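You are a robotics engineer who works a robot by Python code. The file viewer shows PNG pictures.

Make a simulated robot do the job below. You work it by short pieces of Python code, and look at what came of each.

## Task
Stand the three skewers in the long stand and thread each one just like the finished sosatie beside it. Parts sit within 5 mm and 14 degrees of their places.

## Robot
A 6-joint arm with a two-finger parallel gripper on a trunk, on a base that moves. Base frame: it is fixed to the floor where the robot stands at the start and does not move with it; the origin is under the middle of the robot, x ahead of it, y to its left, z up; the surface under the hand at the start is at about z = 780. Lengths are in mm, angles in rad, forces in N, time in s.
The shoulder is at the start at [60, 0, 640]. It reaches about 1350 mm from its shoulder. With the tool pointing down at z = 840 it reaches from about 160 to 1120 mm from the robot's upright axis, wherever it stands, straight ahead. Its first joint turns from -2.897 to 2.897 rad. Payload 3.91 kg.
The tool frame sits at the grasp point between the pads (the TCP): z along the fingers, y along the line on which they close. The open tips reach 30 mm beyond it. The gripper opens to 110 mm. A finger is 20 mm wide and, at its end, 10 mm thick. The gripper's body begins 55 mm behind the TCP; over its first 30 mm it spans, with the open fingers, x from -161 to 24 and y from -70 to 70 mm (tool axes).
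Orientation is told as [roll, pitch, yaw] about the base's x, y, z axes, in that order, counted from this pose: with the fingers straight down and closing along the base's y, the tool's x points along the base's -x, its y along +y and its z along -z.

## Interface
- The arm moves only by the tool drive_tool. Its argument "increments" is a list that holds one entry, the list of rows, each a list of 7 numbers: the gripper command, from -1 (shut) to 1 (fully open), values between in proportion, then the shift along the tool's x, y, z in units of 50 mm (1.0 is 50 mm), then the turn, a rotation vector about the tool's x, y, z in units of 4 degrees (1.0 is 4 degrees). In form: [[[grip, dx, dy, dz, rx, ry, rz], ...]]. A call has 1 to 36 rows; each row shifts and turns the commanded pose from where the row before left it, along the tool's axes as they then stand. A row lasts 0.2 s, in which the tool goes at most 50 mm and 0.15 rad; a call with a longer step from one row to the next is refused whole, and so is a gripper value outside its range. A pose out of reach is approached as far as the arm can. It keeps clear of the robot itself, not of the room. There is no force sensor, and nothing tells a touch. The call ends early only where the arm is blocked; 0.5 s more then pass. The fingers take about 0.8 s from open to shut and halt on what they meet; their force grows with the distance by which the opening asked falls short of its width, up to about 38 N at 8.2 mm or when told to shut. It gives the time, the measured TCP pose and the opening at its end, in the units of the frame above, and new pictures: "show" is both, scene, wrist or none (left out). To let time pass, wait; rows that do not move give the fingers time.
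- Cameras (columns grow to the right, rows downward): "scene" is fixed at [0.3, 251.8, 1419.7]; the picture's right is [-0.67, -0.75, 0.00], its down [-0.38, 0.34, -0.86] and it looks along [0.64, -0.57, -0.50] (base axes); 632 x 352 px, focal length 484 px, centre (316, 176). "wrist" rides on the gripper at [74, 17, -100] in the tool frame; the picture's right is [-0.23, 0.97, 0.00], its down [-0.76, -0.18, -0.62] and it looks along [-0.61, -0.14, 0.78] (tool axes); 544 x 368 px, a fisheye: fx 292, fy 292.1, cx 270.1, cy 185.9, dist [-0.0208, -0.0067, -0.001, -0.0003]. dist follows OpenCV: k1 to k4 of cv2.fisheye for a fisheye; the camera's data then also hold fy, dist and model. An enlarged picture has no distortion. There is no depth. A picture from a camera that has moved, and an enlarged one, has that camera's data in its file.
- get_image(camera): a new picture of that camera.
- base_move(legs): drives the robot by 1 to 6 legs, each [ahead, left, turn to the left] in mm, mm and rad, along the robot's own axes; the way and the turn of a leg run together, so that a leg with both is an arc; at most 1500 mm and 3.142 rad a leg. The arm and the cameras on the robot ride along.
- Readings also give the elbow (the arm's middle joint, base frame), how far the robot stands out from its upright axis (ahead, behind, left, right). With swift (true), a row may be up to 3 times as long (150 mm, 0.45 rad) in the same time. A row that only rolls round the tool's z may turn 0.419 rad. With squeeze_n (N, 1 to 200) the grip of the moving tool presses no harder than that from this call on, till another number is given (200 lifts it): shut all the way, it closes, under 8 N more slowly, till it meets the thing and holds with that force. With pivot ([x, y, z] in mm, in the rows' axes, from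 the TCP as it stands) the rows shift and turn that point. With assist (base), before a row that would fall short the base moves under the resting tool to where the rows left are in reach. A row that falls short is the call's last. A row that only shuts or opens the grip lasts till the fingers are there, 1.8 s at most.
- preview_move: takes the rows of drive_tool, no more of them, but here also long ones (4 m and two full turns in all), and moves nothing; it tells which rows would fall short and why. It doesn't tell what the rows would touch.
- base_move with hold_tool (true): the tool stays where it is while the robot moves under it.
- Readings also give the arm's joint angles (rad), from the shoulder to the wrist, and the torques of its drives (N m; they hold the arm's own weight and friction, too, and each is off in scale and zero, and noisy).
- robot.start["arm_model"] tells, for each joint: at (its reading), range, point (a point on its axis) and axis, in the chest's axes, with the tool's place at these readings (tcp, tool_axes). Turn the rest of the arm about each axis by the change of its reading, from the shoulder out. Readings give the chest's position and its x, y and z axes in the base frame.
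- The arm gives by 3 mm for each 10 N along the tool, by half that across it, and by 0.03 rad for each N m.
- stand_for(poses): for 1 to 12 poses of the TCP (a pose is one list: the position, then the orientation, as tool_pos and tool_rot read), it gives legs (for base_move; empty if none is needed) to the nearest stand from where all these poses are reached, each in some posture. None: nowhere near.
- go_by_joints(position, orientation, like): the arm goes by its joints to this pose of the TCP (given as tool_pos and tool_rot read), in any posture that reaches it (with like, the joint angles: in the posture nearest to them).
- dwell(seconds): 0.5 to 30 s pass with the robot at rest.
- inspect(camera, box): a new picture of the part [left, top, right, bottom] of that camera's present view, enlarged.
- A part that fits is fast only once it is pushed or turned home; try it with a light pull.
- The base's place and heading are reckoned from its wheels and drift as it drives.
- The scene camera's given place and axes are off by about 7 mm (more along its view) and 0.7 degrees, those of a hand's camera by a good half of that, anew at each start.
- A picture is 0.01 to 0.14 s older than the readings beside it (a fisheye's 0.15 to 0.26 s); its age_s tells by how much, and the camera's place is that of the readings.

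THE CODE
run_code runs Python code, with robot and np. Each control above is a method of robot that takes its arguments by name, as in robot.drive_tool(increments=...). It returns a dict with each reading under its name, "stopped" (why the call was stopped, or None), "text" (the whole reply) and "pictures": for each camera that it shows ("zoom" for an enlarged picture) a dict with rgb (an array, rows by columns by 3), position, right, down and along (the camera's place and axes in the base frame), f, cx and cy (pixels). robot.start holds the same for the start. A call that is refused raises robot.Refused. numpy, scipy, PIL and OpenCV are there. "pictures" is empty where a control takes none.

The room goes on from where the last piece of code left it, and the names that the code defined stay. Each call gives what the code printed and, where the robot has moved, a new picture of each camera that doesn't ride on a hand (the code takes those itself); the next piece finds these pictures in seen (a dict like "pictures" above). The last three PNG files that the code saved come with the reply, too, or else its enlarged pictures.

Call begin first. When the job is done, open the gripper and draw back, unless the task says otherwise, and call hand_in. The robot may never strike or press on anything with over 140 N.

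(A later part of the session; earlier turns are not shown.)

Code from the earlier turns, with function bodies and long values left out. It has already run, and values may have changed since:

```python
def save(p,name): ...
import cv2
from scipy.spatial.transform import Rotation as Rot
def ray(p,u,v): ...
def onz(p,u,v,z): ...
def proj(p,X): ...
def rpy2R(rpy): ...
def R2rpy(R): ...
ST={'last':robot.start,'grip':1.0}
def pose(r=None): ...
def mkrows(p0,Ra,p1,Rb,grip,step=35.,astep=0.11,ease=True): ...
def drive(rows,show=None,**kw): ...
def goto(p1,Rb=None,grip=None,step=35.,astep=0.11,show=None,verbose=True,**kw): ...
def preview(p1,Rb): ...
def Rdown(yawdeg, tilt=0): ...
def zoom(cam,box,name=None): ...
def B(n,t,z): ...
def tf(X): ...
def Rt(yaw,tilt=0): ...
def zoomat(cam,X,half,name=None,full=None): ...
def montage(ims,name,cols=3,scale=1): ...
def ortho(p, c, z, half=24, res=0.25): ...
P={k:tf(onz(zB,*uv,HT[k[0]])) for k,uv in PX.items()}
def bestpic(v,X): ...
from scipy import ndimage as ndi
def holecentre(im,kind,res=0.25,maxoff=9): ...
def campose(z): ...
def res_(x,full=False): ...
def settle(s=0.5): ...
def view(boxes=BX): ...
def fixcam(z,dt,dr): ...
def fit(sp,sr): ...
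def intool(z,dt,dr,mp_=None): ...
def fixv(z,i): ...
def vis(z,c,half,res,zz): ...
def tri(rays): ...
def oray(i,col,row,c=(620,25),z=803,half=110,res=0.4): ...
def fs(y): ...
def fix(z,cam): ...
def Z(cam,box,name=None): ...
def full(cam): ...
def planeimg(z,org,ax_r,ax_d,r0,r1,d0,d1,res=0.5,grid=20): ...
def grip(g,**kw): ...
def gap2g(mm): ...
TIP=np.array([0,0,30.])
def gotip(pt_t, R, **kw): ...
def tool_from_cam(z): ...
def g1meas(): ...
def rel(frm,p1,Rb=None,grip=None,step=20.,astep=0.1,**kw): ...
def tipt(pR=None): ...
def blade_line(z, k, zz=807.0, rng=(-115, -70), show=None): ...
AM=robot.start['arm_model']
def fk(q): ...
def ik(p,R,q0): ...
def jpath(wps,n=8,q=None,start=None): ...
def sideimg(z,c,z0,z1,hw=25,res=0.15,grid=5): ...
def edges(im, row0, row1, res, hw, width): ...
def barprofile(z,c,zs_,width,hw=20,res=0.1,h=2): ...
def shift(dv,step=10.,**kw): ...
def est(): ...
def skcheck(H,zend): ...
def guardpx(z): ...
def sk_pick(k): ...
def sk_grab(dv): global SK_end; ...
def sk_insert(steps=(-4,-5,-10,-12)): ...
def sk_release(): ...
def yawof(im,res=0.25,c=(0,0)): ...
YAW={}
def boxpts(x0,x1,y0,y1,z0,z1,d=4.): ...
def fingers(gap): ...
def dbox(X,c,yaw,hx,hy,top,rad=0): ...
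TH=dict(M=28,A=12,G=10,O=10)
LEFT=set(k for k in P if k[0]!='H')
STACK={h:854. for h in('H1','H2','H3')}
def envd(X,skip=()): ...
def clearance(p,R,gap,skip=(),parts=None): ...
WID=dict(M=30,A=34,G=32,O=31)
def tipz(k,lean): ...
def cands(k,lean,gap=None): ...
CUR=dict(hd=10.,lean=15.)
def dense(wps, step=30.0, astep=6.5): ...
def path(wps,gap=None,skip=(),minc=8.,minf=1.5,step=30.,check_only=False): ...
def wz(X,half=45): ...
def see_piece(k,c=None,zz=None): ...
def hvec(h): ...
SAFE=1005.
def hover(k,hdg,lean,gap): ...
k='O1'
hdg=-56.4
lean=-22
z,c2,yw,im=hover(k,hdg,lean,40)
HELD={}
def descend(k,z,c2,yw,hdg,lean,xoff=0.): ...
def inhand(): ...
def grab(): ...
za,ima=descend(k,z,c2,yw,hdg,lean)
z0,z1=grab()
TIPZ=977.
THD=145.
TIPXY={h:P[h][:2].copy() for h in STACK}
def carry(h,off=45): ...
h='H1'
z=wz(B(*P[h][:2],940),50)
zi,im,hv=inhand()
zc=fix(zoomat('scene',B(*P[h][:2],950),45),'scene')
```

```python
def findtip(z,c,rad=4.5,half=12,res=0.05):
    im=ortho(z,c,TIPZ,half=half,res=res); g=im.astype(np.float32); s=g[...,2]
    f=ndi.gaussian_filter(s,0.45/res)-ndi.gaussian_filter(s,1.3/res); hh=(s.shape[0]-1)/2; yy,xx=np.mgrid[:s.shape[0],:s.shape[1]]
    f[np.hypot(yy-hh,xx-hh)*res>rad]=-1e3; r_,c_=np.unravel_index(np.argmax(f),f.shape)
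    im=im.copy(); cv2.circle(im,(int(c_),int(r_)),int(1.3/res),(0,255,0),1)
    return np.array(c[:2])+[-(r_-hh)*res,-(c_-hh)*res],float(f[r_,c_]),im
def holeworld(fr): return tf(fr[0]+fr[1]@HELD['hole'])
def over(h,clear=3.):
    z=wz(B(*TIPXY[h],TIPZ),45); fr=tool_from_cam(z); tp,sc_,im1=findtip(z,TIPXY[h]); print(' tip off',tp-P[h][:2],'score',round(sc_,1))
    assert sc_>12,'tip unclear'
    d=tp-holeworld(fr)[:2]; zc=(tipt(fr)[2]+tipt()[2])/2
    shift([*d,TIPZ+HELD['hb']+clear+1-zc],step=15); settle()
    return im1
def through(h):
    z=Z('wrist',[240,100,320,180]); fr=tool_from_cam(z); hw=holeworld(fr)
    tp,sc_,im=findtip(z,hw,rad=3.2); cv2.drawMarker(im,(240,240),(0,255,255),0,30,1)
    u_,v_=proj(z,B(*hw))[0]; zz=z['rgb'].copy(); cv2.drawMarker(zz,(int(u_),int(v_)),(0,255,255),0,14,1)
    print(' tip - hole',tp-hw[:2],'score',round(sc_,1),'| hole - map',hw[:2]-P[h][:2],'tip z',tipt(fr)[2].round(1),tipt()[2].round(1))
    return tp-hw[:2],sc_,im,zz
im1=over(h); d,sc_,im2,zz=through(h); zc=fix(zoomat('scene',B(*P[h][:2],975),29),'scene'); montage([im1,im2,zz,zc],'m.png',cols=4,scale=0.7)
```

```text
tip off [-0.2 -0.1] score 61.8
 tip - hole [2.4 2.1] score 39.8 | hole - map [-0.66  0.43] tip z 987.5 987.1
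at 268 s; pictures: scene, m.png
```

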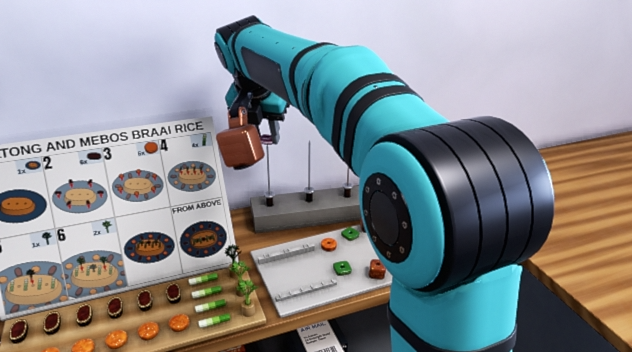

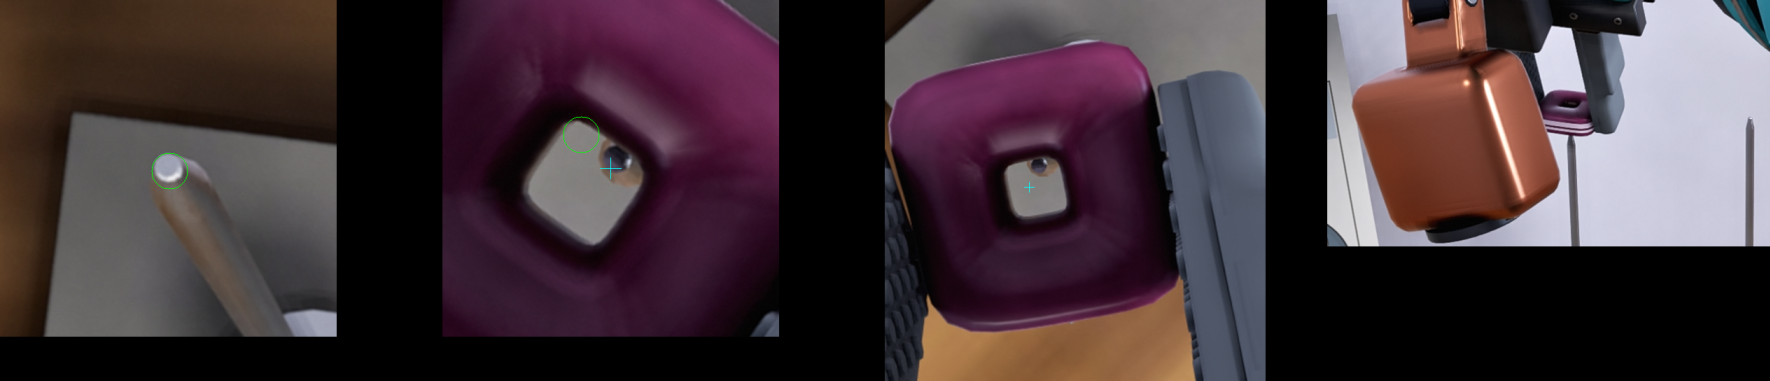

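```python
def slide(h,corr=(0,0),above=1.5):
    t0=np.array(ST['last']['joint torques']); zend=STACK[h]+HELD['hb']+above
    ref=Z('wrist',[225,85,335,195]); ims=[]
    def now(): return tipt(est())
    z=now()[2]; seq=[z-9,z-20]
    while seq[-1]-30>zend+6: seq.append(seq[-1]-30)
    seq=[s for s in seq if s>zend+2]+[zend]
    for i,zt in enumerate(seq):
        e=est(); cur=tipt(e); dxy=np.array(corr,float) if i==0 else np.zeros(2)
        if i>=2: dxy=np.clip((P[h][:2]-holeworld(e)[:2])*0.3,-0.5,0.5)
        shift([*dxy,zt-cur[2]],step=4 if i<2 else 8); r=settle(); dT=np.array(r['joint torques'])-t0
        zz=Z('wrist',[225,85,335,195]); e=est()
        print('  z',tipt(e)[2].round(1),'hole-map',holeworld(e)[:2]-P[h][:2],'dT',dT[[0,1,3,4,5]],'gap',r['finger_gap'])
        if i in(0,len(seq)-1): ims.append(zz)
        if dT[3]>2.2 or abs(dT[0])>3: ims.append(zz); print('LOAD'); return False,ims
    return True,ims
ok,ims=slide(h,(0.4,-0.5)); zc=fix(zoomat('scene',B(*P[h][:2],870),40),'scene'); montage(ims+[zc],'m.png',cols=3); print(ok)
```

```text
z 977.2 hole-map [-0.31  0.21] dT [ 0.2  -0.04 -0.24  0.04 -0.01] gap 30.6
  z 968.7 hole-map [-0.15 -0.54] dT [-0.03  0.38 -0.1   0.01  0.01] gap 30.6
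  z 936.9 hole-map [ 0.28 -0.67] dT [ 0.26 -0.42 -0.47  0.02 -0.02] gap 30.6
  z 906.4 hole-map [-0.68  0.44] dT [ 0.06 -0.2  -0.08 -0.05  0.08] gap 30.6
  z 876.5 hole-map [-0.12 -0.87] dT [ 0.15 -0.5  -0.01 -0.01 -0.01] gap 30.6
  z 861.6 hole-map [-0.87  0.54] dT [ 0.14 -0.87  0.4   0.    0.05] gap 30.6
True
at 280 s; pictures: scene, m.png
```

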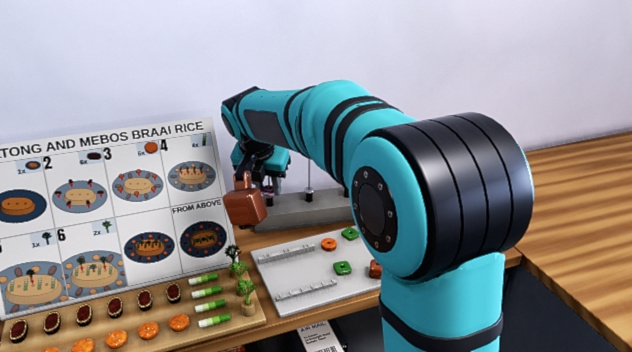

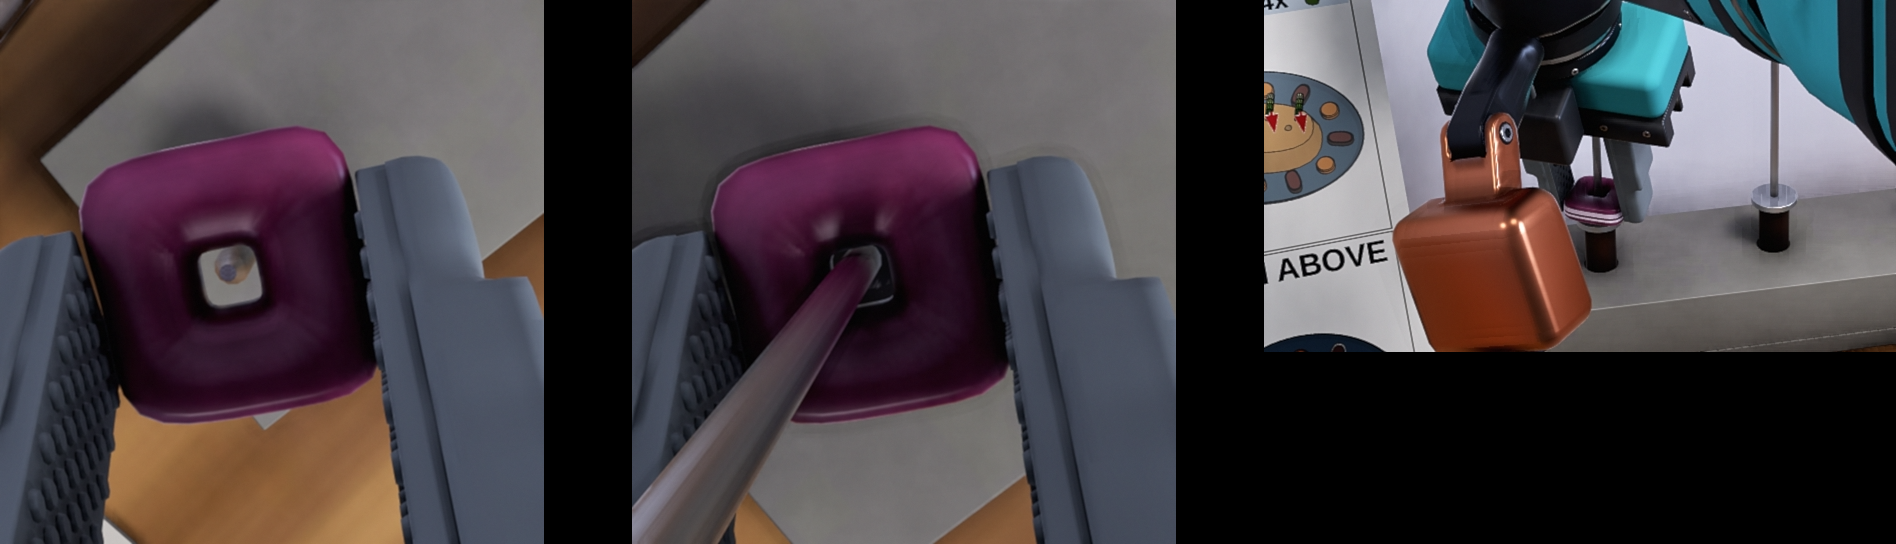

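```python
def release(h):
    k=HELD['k']; grip(gap2g(WID[k[0]]+5)); grip(gap2g(WID[k[0]]+14)); settle(); z=Z('wrist',[225,85,335,195])
    cur=tipt(est()); STACK[h]+=TH[k[0]]; HELD.clear()
    shift((0,0,18),step=8)
    c=cur[:2]+hvec(THD)*12
    print(path([([*c,max(cur[2]+40,min(cur[2]+60,SAFE))],THD,CUR['lean']),([*c,SAFE],THD,CUR['lean']),([c[0]-60,min(c[1],-10),SAFE],140,CUR['lean'])],minc=5,skip=(h,)))
    return z
def pick(k,hdg,lean,extra=9,xoff=0.):
    z,c2,yw,im=hover(k,hdg,lean,WID[k[0]]+extra)
    R=Rt(hdg,lean); c=clearance(B(*P[k][:2],tipz(k,lean)[0])-R@TIP,R,WID[k[0]]+extra,skip=(k,)); print(c); assert min(v[0] for v in c.values())>1
    za,ima=descend(k,z,c2,yw,hdg,lean,xoff); z0,z1=grab(); HELD['hole'][1]*=0.5
    return [za,z1]
zr=release(h); zc=fix(zoomat('scene',B(*P[h][:2],870),40),'scene')
ims=pick('M3',102.9,-22,xoff=1.0); montage([zr,zc]+ims,'m.png',cols=4,scale=0.7)
```

```text
{'body': (13.8, 'card'), 'cam': (43.2, 'wall'), 'copper': (41.2, 'sprigs'), 'wrist': (51.8, 'card'), 'fing': (36.7, 'card')}
{'body': (79.6, 'M2'), 'cam': (120.2, 'wall'), 'copper': (49.7, 'M1'), 'wrist': (156.8, 'wall'), 'fing': (25.3, 'M4')}
M3 seen off [-1.4  -0.15] yaw 13.209019 was 12.892313 hole area 61.160000000000004
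{'body': (48.4, 'M2'), 'cam': (124.9, 'M4'), 'copper': (18.2, 'M1'), 'wrist': (137.5, 'M2'), 'fing': (12.1, 'A6')}
 tip z 822.1 822.1 want 822.2 piece-tip along/lat 1.28 1.04 dT [-0.63  0.15 -0.03]
 tip z 800.1 801.4 want 800.1 piece-tip along/lat 0.59 0.1 dT [-1.49  0.06 -0.01]
 final tip z 798.5 want 798.9 along/lat 0.22 -0.53 dT [-1.23  0.59 -0.03]
 in hand: along/lat 0.46 0.88 area 51.5 gap 30.6
 in hand: along/lat 0.35 0.59 area 58.1 gap 30.2
at 308 s; pictures: scene, m.png
```

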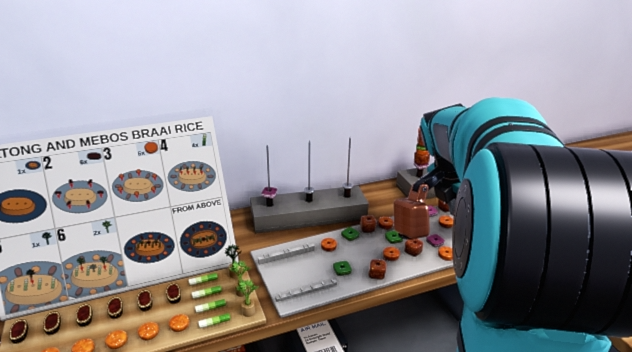

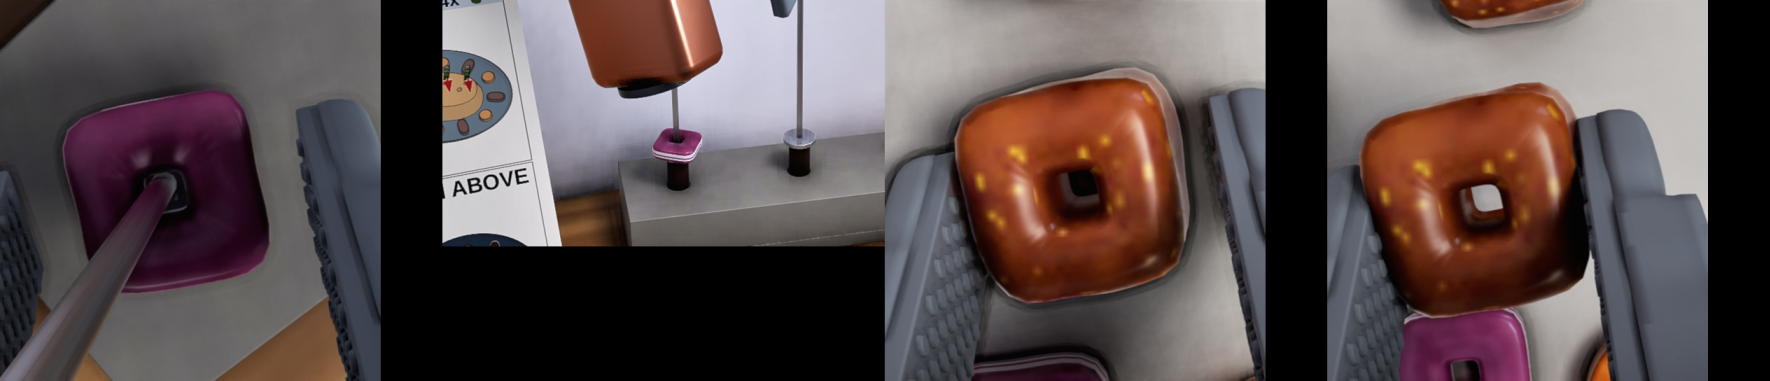

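```python
def through(h):
    z=Z('wrist',[235,90,325,180]); fr=tool_from_cam(z); hw=holeworld(fr)
    im=ortho(z,hw,TIPZ,half=9,res=0.04).copy(); cv2.drawMarker(im,(225,225),(0,255,255),0,16,1); cv2.circle(im,(225,225),50,(0,255,255),1)
    cv2.putText(im,'up=+n left=+t, ring 2mm',(4,14),0,0.5,(0,255,255),1)
    print(' hole - map',hw[:2]-P[h][:2],'tip z',tipt(fr)[2].round(1),tipt()[2].round(1))
    return im,z
def bring(h):
    carry(h); im1=over(h); im2,zz=through(h); zc=fix(zoomat('scene',B(*P[h][:2],975),29),'scene'); return [im1,im2,zz,zc]
montage(bring(h),'m.png',cols=4,scale=0.7)
```

```text
{'body': (56.0, 'card'), 'cam': (86.5, 'wall'), 'copper': (75.5, 'M2'), 'wrist': (131.5, 'wall'), 'fing': (31.1, 'H1')}
 tip off [-0.35  0.35] score 66.8
 hole - map [-1.3  -0.24] tip z 991.7 991.0
at 317 s; pictures: scene, m.png
```

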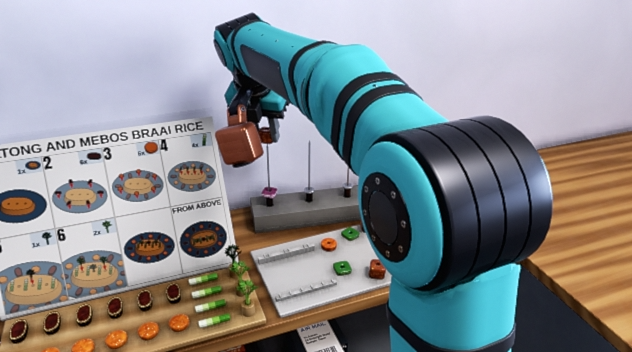

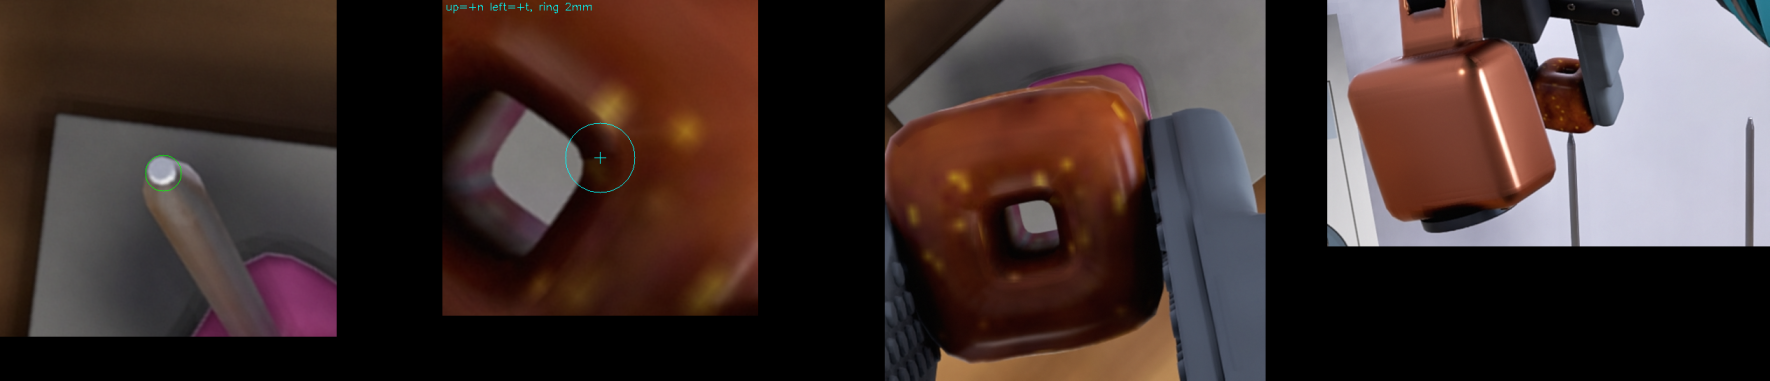

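```python
def finish(h,corr=(0,0)):
    ok,ims=slide(h,corr)
    if ok: ims.append(release(h)); ims.append(fix(zoomat('scene',B(*P[h][:2],890),45),'scene'))
    print('ok',ok); return ok,ims
ok,ims=finish(h,(0.6,0)); montage(ims,'m.png',cols=4,scale=0.7)
```

```text
z 980.8 hole-map [-0.99  0.52] dT [-0.39 -0.17 -0.22  0.09  0.01] gap 30.2
  z 971.4 hole-map [0.2  1.66] dT [-0.19 -0.6  -0.32  0.09  0.07] gap 30.2
  z 942.4 hole-map [-1.25  0.2 ] dT [-0.3  -0.5  -0.35  0.1   0.07] gap 30.2
  z 910.8 hole-map [0.52 0.09] dT [-0.17 -1.44  0.05  0.07  0.1 ] gap 30.2
  z 881.3 hole-map [0.23 0.36] dT [-0.37 -1.32 -0.17  0.17  0.06] gap 30.2
  z 874.6 hole-map [ 0.35 -0.95] dT [-0.32 -1.1   0.01  0.07  0.1 ] gap 30.2
{'body': (14.8, 'card'), 'cam': (41.4, 'wall'), 'copper': (50.7, 'card'), 'wrist': (56.2, 'card'), 'fing': (37.9, 'card')}
ok True
at 337 s; pictures: scene, m.png
```

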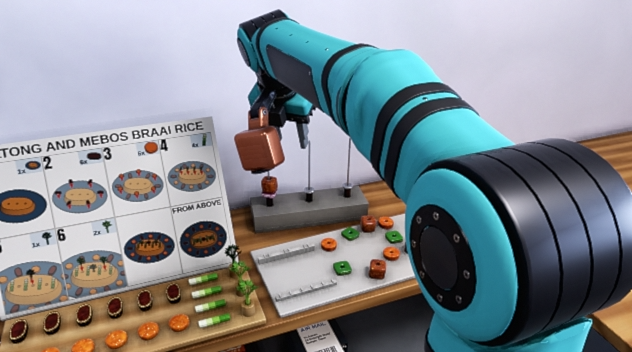

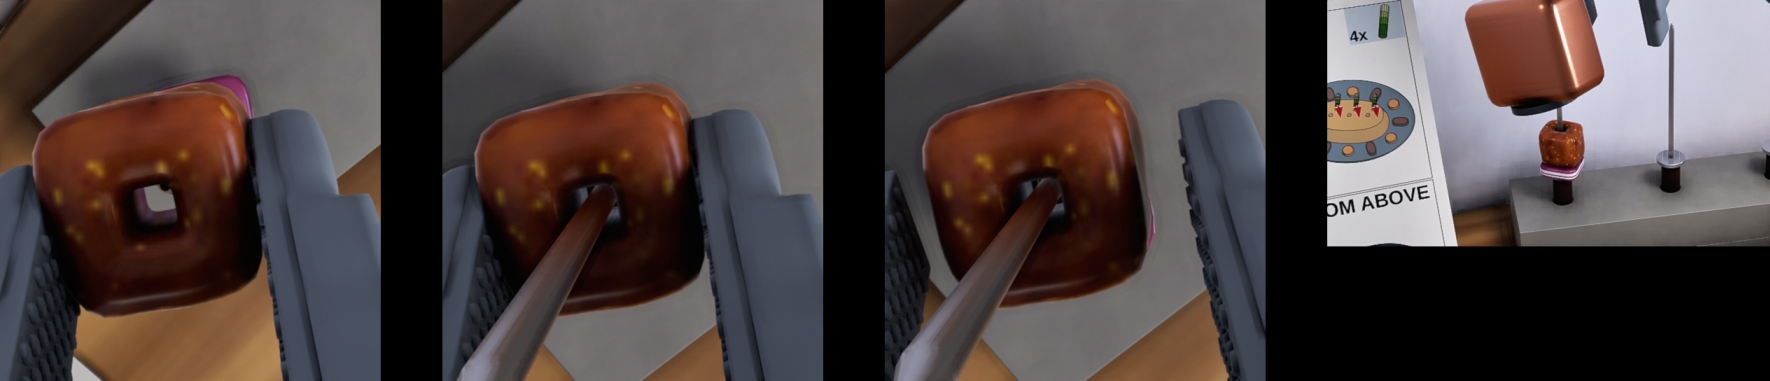

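```python
ims=pick('O2',-170.9,-22); h='H2'; ims+=bring(h); montage(ims,'m.png',cols=3,scale=0.7)
```

```text
{'body': (82.5, 'M4'), 'cam': (117.2, 'wall'), 'copper': (62.9, 'sample'), 'wrist': (129.6, 'wall'), 'fing': (13.8, 'M2')}
O2 seen off [ 0.85 -1.13] yaw 9.6179085 was 9.073155 hole area 47.480000000000004
{'body': (53.1, 'M4'), 'cam': (127.2, 'M4'), 'copper': (94.7, 'A3'), 'wrist': (150.9, 'A3'), 'fing': (8.7, 'M2')}
 tip z 804.6 804.5 want 803.8 piece-tip along/lat 0.9 1.1 dT [-0.59  0.3   0.02]
 tip z 794.9 793.7 want 795.2 piece-tip along/lat -1.05 0.78 dT [-0.65  0.8   0.01]
 final tip z 794.2 want 794.0 along/lat -0.13 0.14 dT [-0.88  0.67 -0.01]
 in hand: along/lat -0.06 0.41 area 43.8 gap 30.2
 in hand: along/lat -0.26 0.52 area 49.4 gap 30.2
{'body': (103.8, 'H1'), 'cam': (97.9, 'wall'), 'copper': (62.6, 'sample'), 'wrist': (128.7, 'wall'), 'fing': (28.9, 'H2')}
 tip off [-0.2  -0.65] score 67.2
 hole - map [-0.31  0.75] tip z 988.4 986.6
at 384 s; pictures: scene, m.png
```

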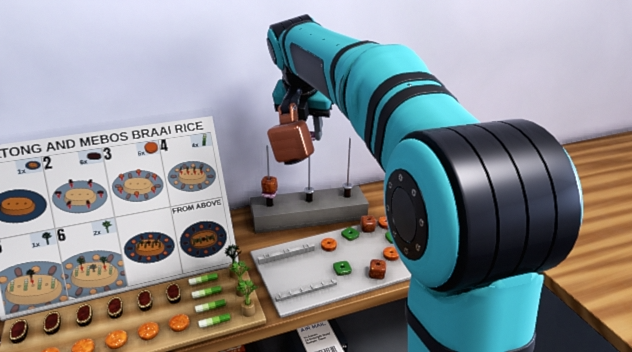

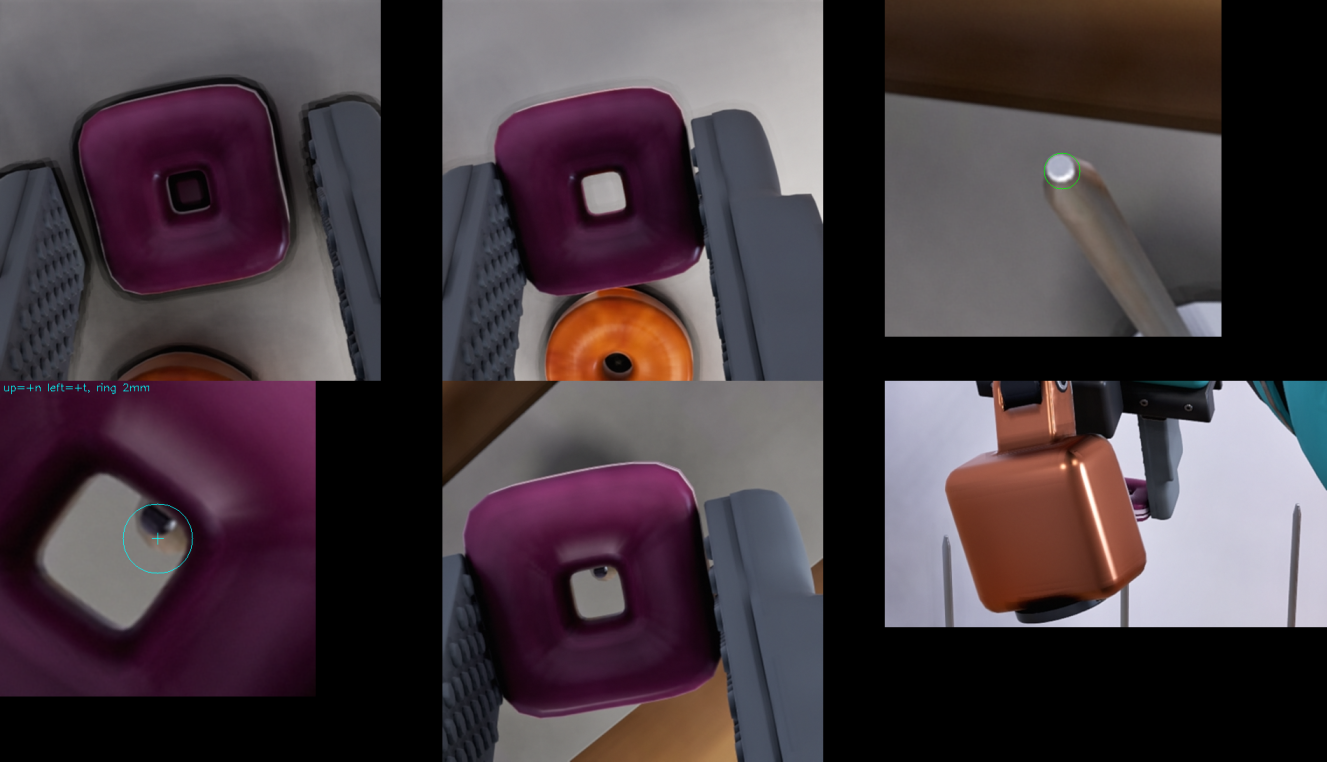

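```python
HELD['hole']=HELD['hole']+pose()[1].T@B(-0.5,0.9,0)
ok,ims=finish(h,(1.5,-0.8)); montage(ims,'m.png',cols=4,scale=0.7); assert ok
def window(z):
    k=HELD['k']; fr=tool_from_cam(z); tp=tipt(fr); hm=TH[k[0]]/2-HELD['hb']
    im=ortho(z,tp[:2],tp[2]+hm,half=9,res=0.1).astype(np.float32); im=cv2.GaussianBlur(im,(0,0),1.0)
    mn=im.min(2); m=(mn>0.72*np.percentile(mn,99))&((im.max(2)-mn)<0.2*im.max(2)); m=ndi.binary_opening(m,iterations=3); lab,n=ndi.label(m)
    if n==0: return None
    i=1+np.argmax(ndi.sum(m,lab,range(1,n+1))); cy,cx=ndi.center_of_mass(lab==i); a=(lab==i).sum()*0.01
    off=np.array([-(cy-90)*0.1,-(cx-90)*0.1]); print(' window along/lat',round(off@hvec(CUR['hd']),2),round(off@hvec(CUR['hd']+90),2),'area',round(a,1))
    if not 6<a<50: return None
    return fr[1].T@B(*off,hm)+TIP
def pick(k,hdg,lean,extra=9,xoff=0.):
    R=Rt(hdg,lean); c=clearance(B(*P[k][:2],tipz(k,lean)[0])-R@TIP,R,WID[k[0]]+extra,skip=(k,)); print(c); assert min(v[0] for v in c.values())>1
    z,c2,yw,im=hover(k,hdg,lean,WID[k[0]]+extra)
    za,ima=descend(k,z,c2,yw,hdg,lean,xoff); z0,z1=grab(); wv=window(z1)
    if wv is not None and abs(wv[1])<1.5: HELD['hole']=wv
    else: HELD['hole'][1]*=0.5
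    return [za,z1]
ims=pick('M6',92.8,-22,xoff=1.0); ims+=bring(h); montage(ims,'m2.png',cols=3,scale=0.7)
```

```text
z 978.0 hole-map [-0.1   1.08] dT [ 0.16  0.2  -0.59 -0.04 -0.08] gap 30.2
  z 967.2 hole-map [0.37 0.86] dT [ 0.16  0.14 -0.2  -0.03 -0.04] gap 30.2
  z 938.0 hole-map [ 0.02 -0.22] dT [-0.2  -0.27 -0.2  -0.05  0.  ] gap 30.2
  z 909.0 hole-map [-1.24  0.18] dT [-0.17 -0.29 -0.04 -0.04 -0.05] gap 30.2
  z 875.0 hole-map [-1.3  -0.28] dT [ 0.25 -1.01 -0.01 -0.1  -0.06] gap 30.2
  z 861.2 hole-map [0.72 0.3 ] dT [ 0.27 -1.12  0.35 -0.01 -0.03] gap 30.2
{'body': (20.4, 'H1'), 'cam': (52.5, 'wall'), 'copper': (63.7, 'sprigs'), 'wrist': (86.7, 'card'), 'fing': (29.5, 'H1')}
ok True
{'body': (29.5, 'sample'), 'cam': (87.7, 'sample'), 'copper': (17.4, 'M5'), 'wrist': (55.8, 'sample'), 'fing': (13.3, 'A6')}
{'body': (29.5, 'sample'), 'cam': (88.7, 'sample'), 'copper': (43.8, 'stand'), 'wrist': (69.5, 'sample'), 'fing': (30.3, 'A6')}
M6 seen off [-1.84 -0.13] yaw 2.9310787 was 2.8389401 hole area 82.12
 tip z 823.9 822.4 want 822.5 piece-tip along/lat 0.94 -0.97 dT [-0.02  0.62 -0.13]
 tip z 801.0 799.0 want 800.4 piece-tip along/lat 0.2 -0.65 dT [-0.18  0.51 -0.05]
 final tip z 799.5 want 799.2 along/lat 1.57 0.05 dT [-0.65  0.83 -0.06]
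 in hand: along/lat 1.67 1.37 area 51.9 gap 30.3
 in hand: along/lat 1.72 1.09 area 59.0 gap 30.3
 window along/lat 2.21 -0.01 area 14.1
{'body': (29.4, 'sample'), 'cam': (92.0, 'sample'), 'copper': (61.4, 'H3'), 'wrist': (85.7, 'sample'), 'fing': (31.4, 'H2')}
 tip off [-0.85  0.95] score 74.6
 hole - map [-1.53 -0.51] tip z 992.0 991.4
at 433 s; pictures: scene, m.png, m2.png
```

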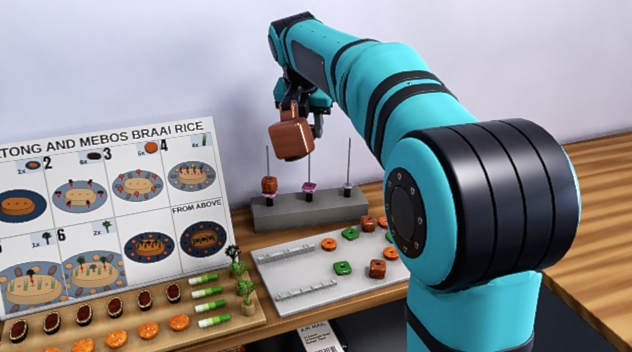

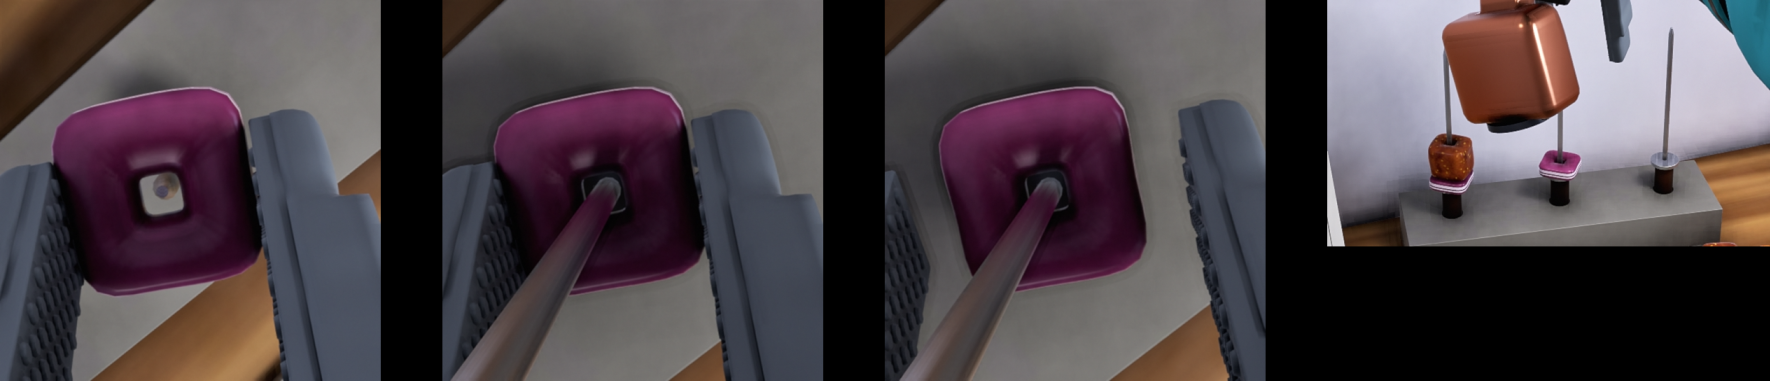

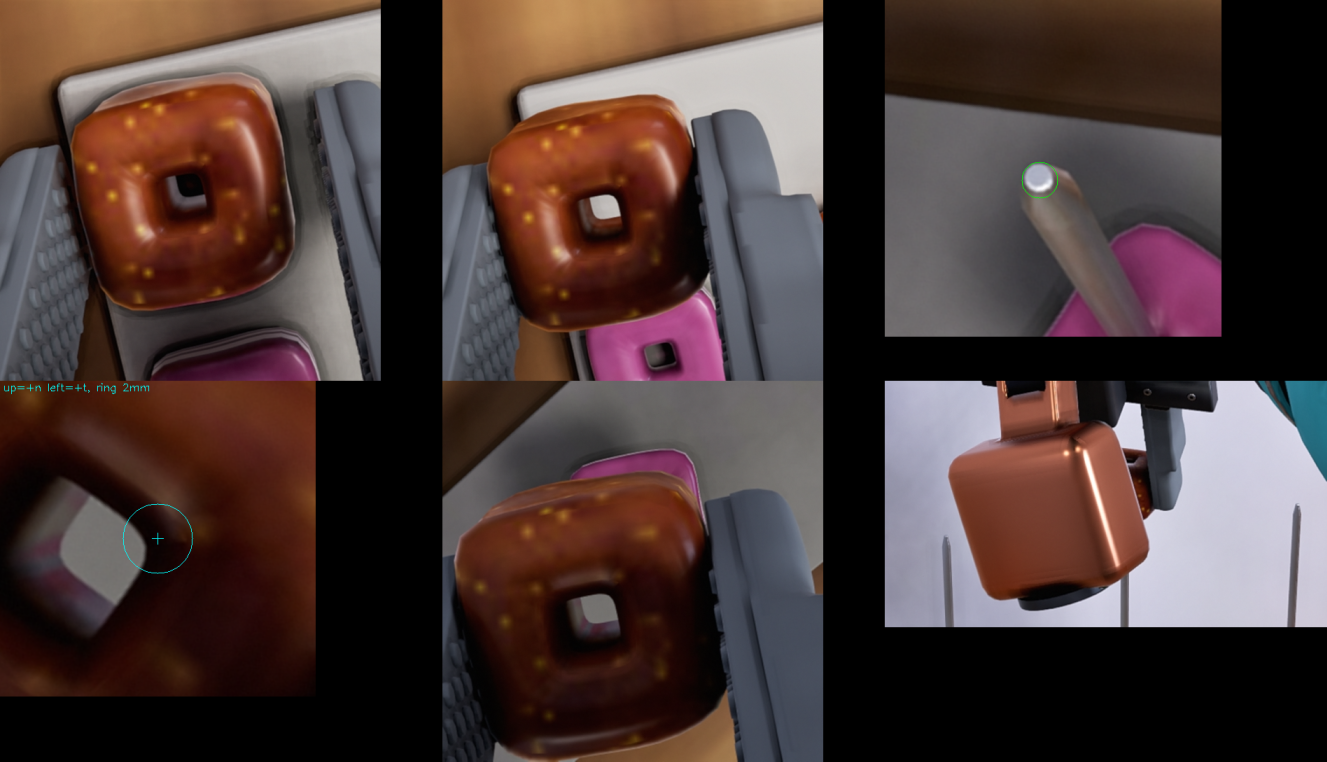

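```python
ok,ims=finish(h,(1.0,0.2)); montage(ims,'m.png',cols=4,scale=0.7); assert ok
ims=pick('O3',-173.1,-22); h='H3'; ims+=bring(h); montage(ims,'m2.png',cols=3,scale=0.7)
```

```text
z 983.0 hole-map [-0.16  0.31] dT [ 0.23 -0.16 -0.06  0.02 -0.03] gap 30.3
  z 970.7 hole-map [-0.73  0.91] dT [-0.07 -0.04 -0.36 -0.06  0.01] gap 30.3
  z 942.5 hole-map [-0.47 -0.61] dT [ 0.01 -0.2  -0.18 -0.02 -0.09] gap 30.3
  z 911.7 hole-map [ 1.34 -0.76] dT [-0.12 -0.5   0.    0.    0.01] gap 30.3
  z 874.4 hole-map [-1.04 -0.11] dT [ 0.15 -1.25  0.31 -0.02  0.06] gap 30.3
{'body': (21.9, 'H1'), 'cam': (52.7, 'wall'), 'copper': (73.2, 'card'), 'wrist': (92.9, 'card'), 'fing': (37.4, 'H1')}
ok True
{'body': (47.6, 'M4'), 'cam': (39.4, 'sample'), 'copper': (22.9, 'M4'), 'wrist': (116.1, 'sample'), 'fing': (17.5, 'A5')}
{'body': (77.4, 'M4'), 'cam': (39.5, 'sample'), 'copper': (44.7, 'M4'), 'wrist': (108.5, 'wall'), 'fing': (28.7, 'A5')}
O3 seen off [2.31 0.27] yaw 6.8569417 was 6.901046 hole area 46.160000000000004
 tip z 804.4 804.1 want 804.5 piece-tip along/lat 0.1 -1.11 dT [-0.91  0.83 -0.06]
 tip z 793.6 793.5 want 795.8 piece-tip along/lat -0.48 0.14 dT [-0.81  0.52 -0.06]
 final tip z 794.2 want 794.6 along/lat -0.35 0.04 dT [-1.08  0.58 -0.12]
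 in hand: along/lat -0.34 0.61 area 42.2 gap 30.3
 in hand: along/lat -0.69 0.96 area 41.5 gap 30.3
 window along/lat 0.22 0.05 area 37.3
{'body': (89.7, 'sample'), 'cam': (48.3, 'sample'), 'copper': (48.7, 'wall'), 'wrist': (108.7, 'wall'), 'fing': (28.6, 'H3')}
 tip off [-0.15  0.7 ] score 80.2
 hole - map [ 0.33 -1.44] tip z 986.3 985.7
at 500 s; pictures: scene, m.png, m2.png
```

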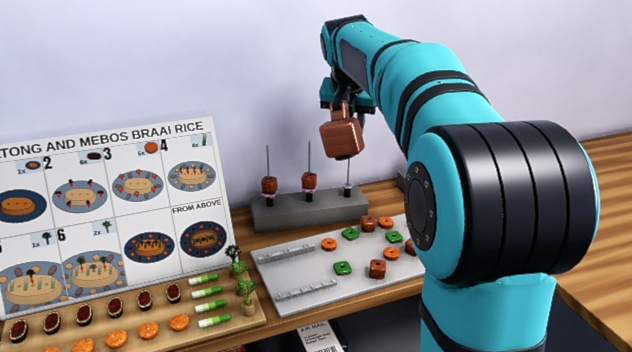

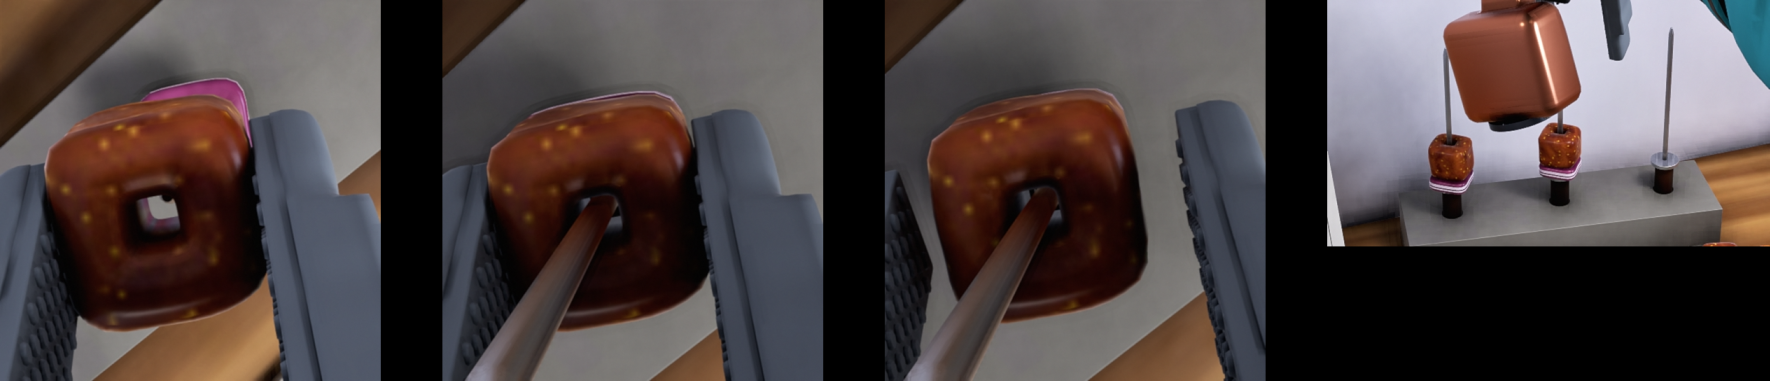

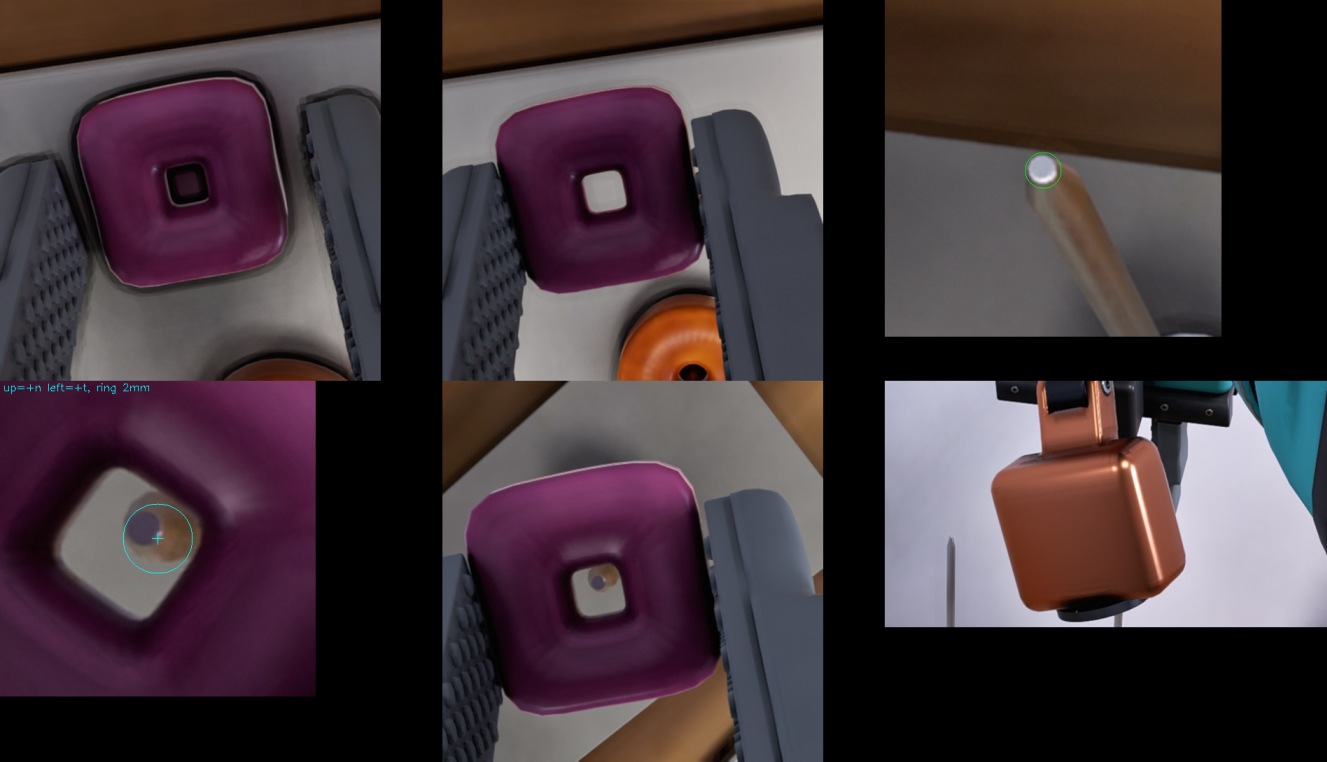

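```python
ok,ims=finish(h,(0.6,0.8)); montage(ims,'m.png',cols=4,scale=0.7); assert ok
ims=pick('M4',104.5,-22,xoff=1.0); ims+=bring(h); montage(ims,'m2.png',cols=3,scale=0.7)
```

```text
z 977.3 hole-map [2.36 0.74] dT [-0.1  -0.02 -0.27  0.   -0.03] gap 30.3
  z 966.1 hole-map [1.21 0.25] dT [ 0.06  0.33  0.14  0.03 -0.02] gap 30.3
  z 935.0 hole-map [ 1.15 -0.16] dT [-0.16 -0.12 -0.01  0.   -0.03] gap 30.3
  z 906.4 hole-map [ 0.61 -0.45] dT [-0.08 -0.29  0.18  0.02 -0.04] gap 30.3
  z 875.4 hole-map [0.3  1.21] dT [-0.15 -1.    0.38 -0.04 -0.01] gap 30.3
  z 861.8 hole-map [-0.28 -0.48] dT [-0.26 -0.81  0.61  0.04 -0.01] gap 30.3
{'body': (21.9, 'H2'), 'cam': (66.3, 'wall'), 'copper': (105.4, 'H2'), 'wrist': (93.3, 'H2'), 'fing': (29.9, 'H2')}
ok True
{'body': (63.8, 'A3'), 'cam': (151.7, 'A6'), 'copper': (11.8, 'M2'), 'wrist': (144.6, 'M2'), 'fing': (19.7, 'A6')}
{'body': (95.5, 'A3'), 'cam': (141.7, 'wall'), 'copper': (43.8, 'M2'), 'wrist': (174.8, 'sample'), 'fing': (33.0, 'A6')}
M4 seen off [-0.17 -0.49] yaw 13.518217 was 14.469682 hole area 62.32000000000001
 tip z 822.6 822.3 want 822.7 piece-tip along/lat 0.75 -0.39 dT [-0.54  0.39  0.1 ]
 tip z 801.0 799.4 want 800.6 piece-tip along/lat 0.08 -0.23 dT [-1.15  0.53  0.01]
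 final tip z 799.6 want 799.4 along/lat 0.16 -0.13 dT [-0.98  0.61 -0.02]
 in hand: along/lat 0.81 0.81 area 58.8 gap 30.6
 in hand: along/lat 0.67 0.56 area 64.9 gap 30.6
 window along/lat 0.72 -0.02 area 15.6
{'body': (107.7, 'H2'), 'cam': (109.3, 'wall'), 'copper': (70.9, 'M2'), 'wrist': (154.4, 'wall'), 'fing': (31.4, 'H3')}
 tip off [ 0.4 -0.4] score 73.9
 hole - map [ 0.83 -0.71] tip z 991.9 990.4
at 544 s; pictures: scene, m.png, m2.png
```

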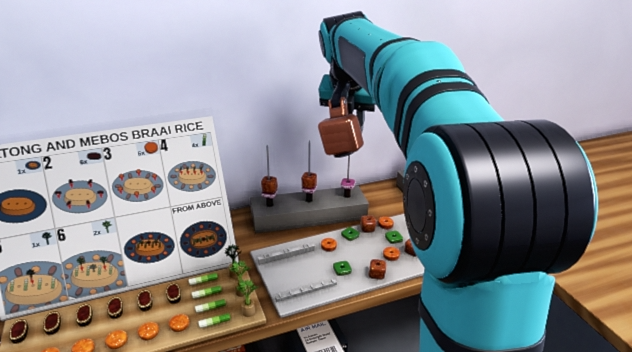

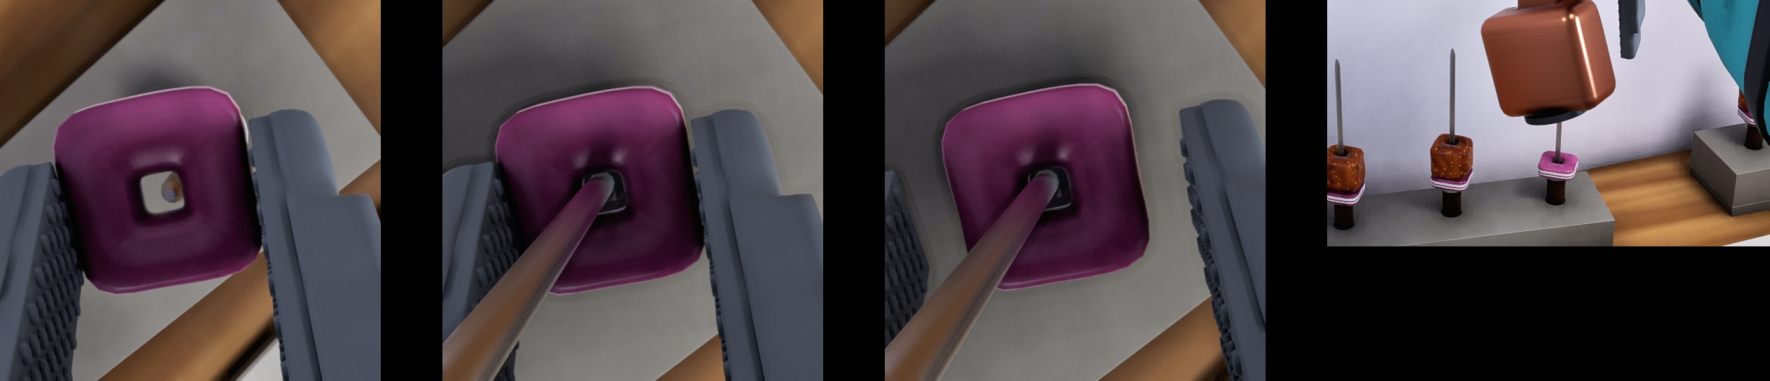

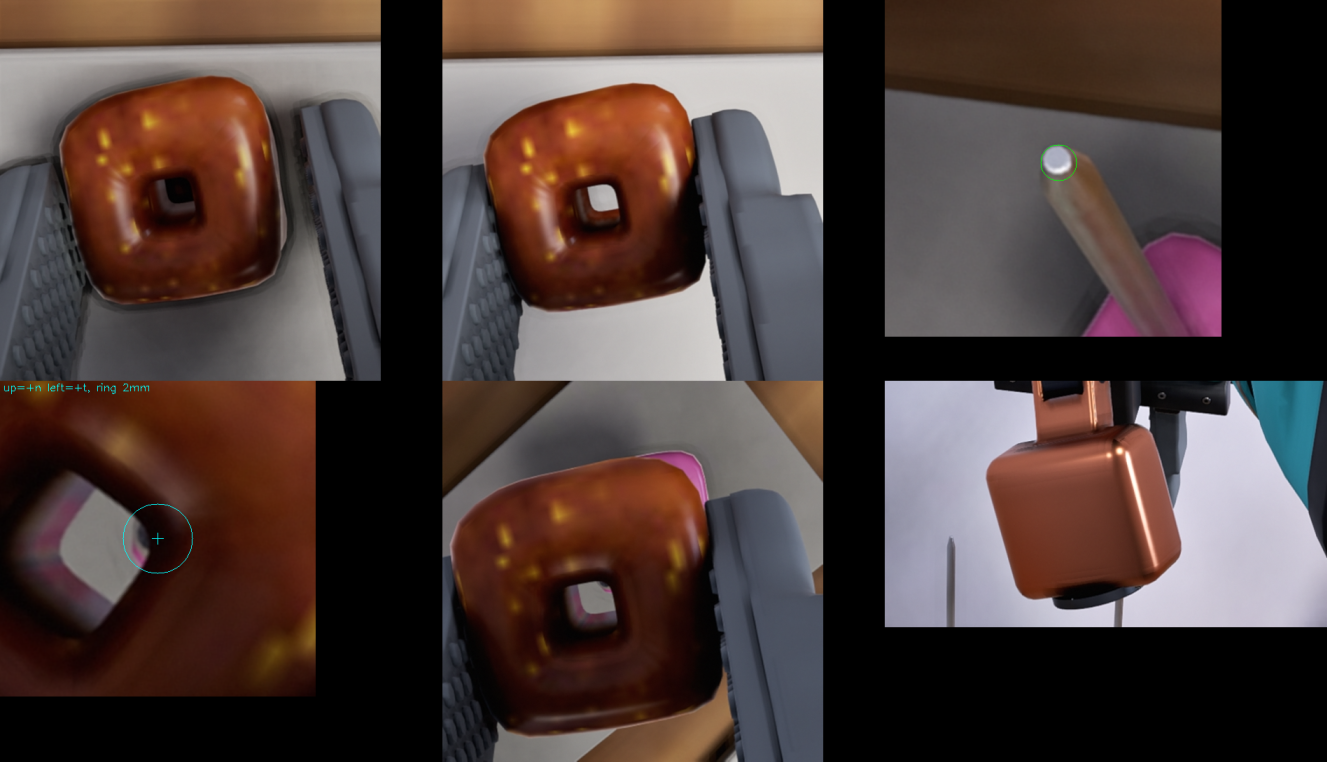

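```python
ok,ims=finish(h,(0,0)); montage(ims,'m.png',cols=4,scale=0.7); assert ok
def rank(k,lean,extra=9,n=3):
    c=cands(k,lean,WID[k[0]]+extra)
    sc=lambda hc:min(min(v[0] for kk,v in hc[1].items() if kk!='fing')/2,hc[1]['fing'][0],10)-abs(hc[0]-120)/150
    c.sort(key=lambda hc:-sc(hc)); return c[:n]
for k in sorted(LEFT):
    print(k)
    for hh,c in rank(k,-18,n=2): print('  ',hh,c)
```

```text
z 982.2 hole-map [-0.6  0.7] dT [-0.27  0.2   0.15  0.05 -0.02] gap 30.6
  z 971.0 hole-map [0.94 0.48] dT [0.11 0.53 0.32 0.01 0.  ] gap 30.6
  z 941.5 hole-map [-1.34  0.26] dT [-0.32  0.15  0.08  0.05 -0.03] gap 30.6
  z 910.7 hole-map [-0.23  0.92] dT [-0.39 -0.26  0.15  0.03  0.03] gap 30.6
  z 876.0 hole-map [-0.22  0.72] dT [-0.54 -1.    0.52  0.04  0.  ] gap 30.6
{'body': (20.5, 'H2'), 'cam': (64.9, 'wall'), 'copper': (108.1, 'H2'), 'wrist': (103.6, 'H2'), 'fing': (34.9, 'H2')}
ok True
A1
   -90.0 {'body': (48.3, 'M5'), 'cam': (88.1, 'H2'), 'copper': (31.4, 'M5'), 'wrist': (63.2, 'H3'), 'fing': (20.6, 'rack')}
   -100.0 {'body': (48.6, 'M5'), 'cam': (84.2, 'H2'), 'copper': (18.7, 'M2'), 'wrist': (75.7, 'H3'), 'fing': (15.2, 'rack')}
A2
   120.0 {'body': (45.9, 'M1'), 'cam': (117.0, 'M2'), 'copper': (29.1, 'rack'), 'wrist': (137.4, 'M1'), 'fing': (14.8, 'M2')}
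   110.0 {'body': (45.9, 'M1'), 'cam': (117.2, 'M2'), 'copper': (27.8, 'rack'), 'wrist': (137.7, 'M1'), 'fing': (18.5, 'G2')}
A3
   60.0 {'body': (45.9, 'M2'), 'cam': (135.3, 'M2'), 'copper': (21.5, 'M1'), 'wrist': (137.4, 'M2'), 'fing': (31.4, 'M2')}
   -30.0 {'body': (57.2, 'M2'), 'cam': (118.7, 'M2'), 'copper': (22.7, 'sstand'), 'wrist': (114.9, 'sample'), 'fing': (10.9, 'M2')}
A4
   90.0 {'body': (12.8, 'H3'), 'cam': (108.5, 'H3'), 'copper': (32.7, 'A1'), 'wrist': (35.3, 'H3'), 'fing': (2.2, 'G2')}
   80.0 {'body': (5.7, 'H3'), 'cam': (110.7, 'H3'), 'copper': (11.4, 'stand'), 'wrist': (24.8, 'H3'), 'fing': (1.8, 'G2')}
A5
   120.0 {'body': (46.8, 'M2'), 'cam': (101.6, 'sample'), 'copper': (20.4, 'M1'), 'wrist': (100.3, 'H3'), 'fing': (14.9, 'A4')}
   130.0 {'body': (46.3, 'M2'), 'cam': (96.3, 'sample'), 'copper': (20.8, 'M1'), 'wrist': (111.6, 'H3'), 'fing': (12.9, 'A4')}
A6
   80.0 {'body': (62.6, 'A5'), 'cam': (140.1, 'sample'), 'copper': (19.2, 'M5'), 'wrist': (91.9, 'sample'), 'fing': (43.8, 'A5')}
   90.0 {'body': (62.6, 'A5'), 'cam': (138.0, 'sample'), 'copper': (18.9, 'M5'), 'wrist': (102.9, 'sample'), 'fing': (39.8, 'A5')}
G1
   -93.6 {'body': (46.0, 'M1'), 'cam': (128.9, 'rack'), 'copper': (16.3, 'M2'), 'wrist': (138.5, 'M1'), 'fing': (14.1, 'rack')}
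   -3.6 {'body': (59.0, 'rack'), 'cam': (125.4, 'M1'), 'copper': (-11.3, 'H2'), 'wrist': (76.8, 'H2'), 'fing': (-5.0, 'rack')}
G2
   -182.6 {'body': (46.2, 'M2'), 'cam': (97.8, 'H3'), 'copper': (60.3, 'M1'), 'wrist': (138.5, 'M2'), 'fing': (12.3, 'M2')}
   87.4 {'body': (49.2, 'M5'), 'cam': (117.3, 'M2'), 'copper': (31.6, 'rack'), 'wrist': (80.4, 'H3'), 'fing': (3.7, 'A4')}
G3
   109.7 {'body': (46.7, 'H2'), 'cam': (83.2, 'H3'), 'copper': (28.2, 'rack'), 'wrist': (77.9, 'H2'), 'fing': (19.8, 'M5')}
   -70.3 {'body': (7.1, 'H3'), 'cam': (79.6, 'H2'), 'copper': (25.7, 'sstand'), 'wrist': (27.9, 'H3'), 'fing': (11.1, 'M5')}
M1
   62.0 {'body': (64.0, 'rack'), 'cam': (145.8, 'A2'), 'copper': (33.2, 'rack'), 'wrist': (146.0, 'card'), 'fing': (18.6, 'A2')}
   -118.0 {'body': (56.8, 'M2'), 'cam': (143.0, 'G1'), 'copper': (39.1, 'A3'), 'wrist': (151.0, 'M2'), 'fing': (17.4, 'A2')}
M2
   117.5 {'body': (53.6, 'M1'), 'cam': (138.7, 'A3'), 'copper': (31.3, 'M1'), 'wrist': (143.4, 'M1'), 'fing': (5.9, 'G2')}
   -62.5 {'body': (68.3, 'A5'), 'cam': (136.7, 'M1'), 'copper': (37.6, 'A6'), 'wrist': (122.4, 'sample'), 'fing': (5.1, 'G2')}
M5
   -106.4 {'body': (29.0, 'H3'), 'cam': (45.3, 'H3'), 'copper': (39.9, 'A6'), 'wrist': (81.7, 'H3'), 'fing': (12.9, 'G3')}
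   73.6 {'body': (6.8, 'H3'), 'cam': (96.2, 'H3'), 'copper': (11.6, 'H1'), 'wrist': (35.2, 'H2'), 'fing': (10.6, 'stand')}
at 563 s; pictures: scene, m.png
```

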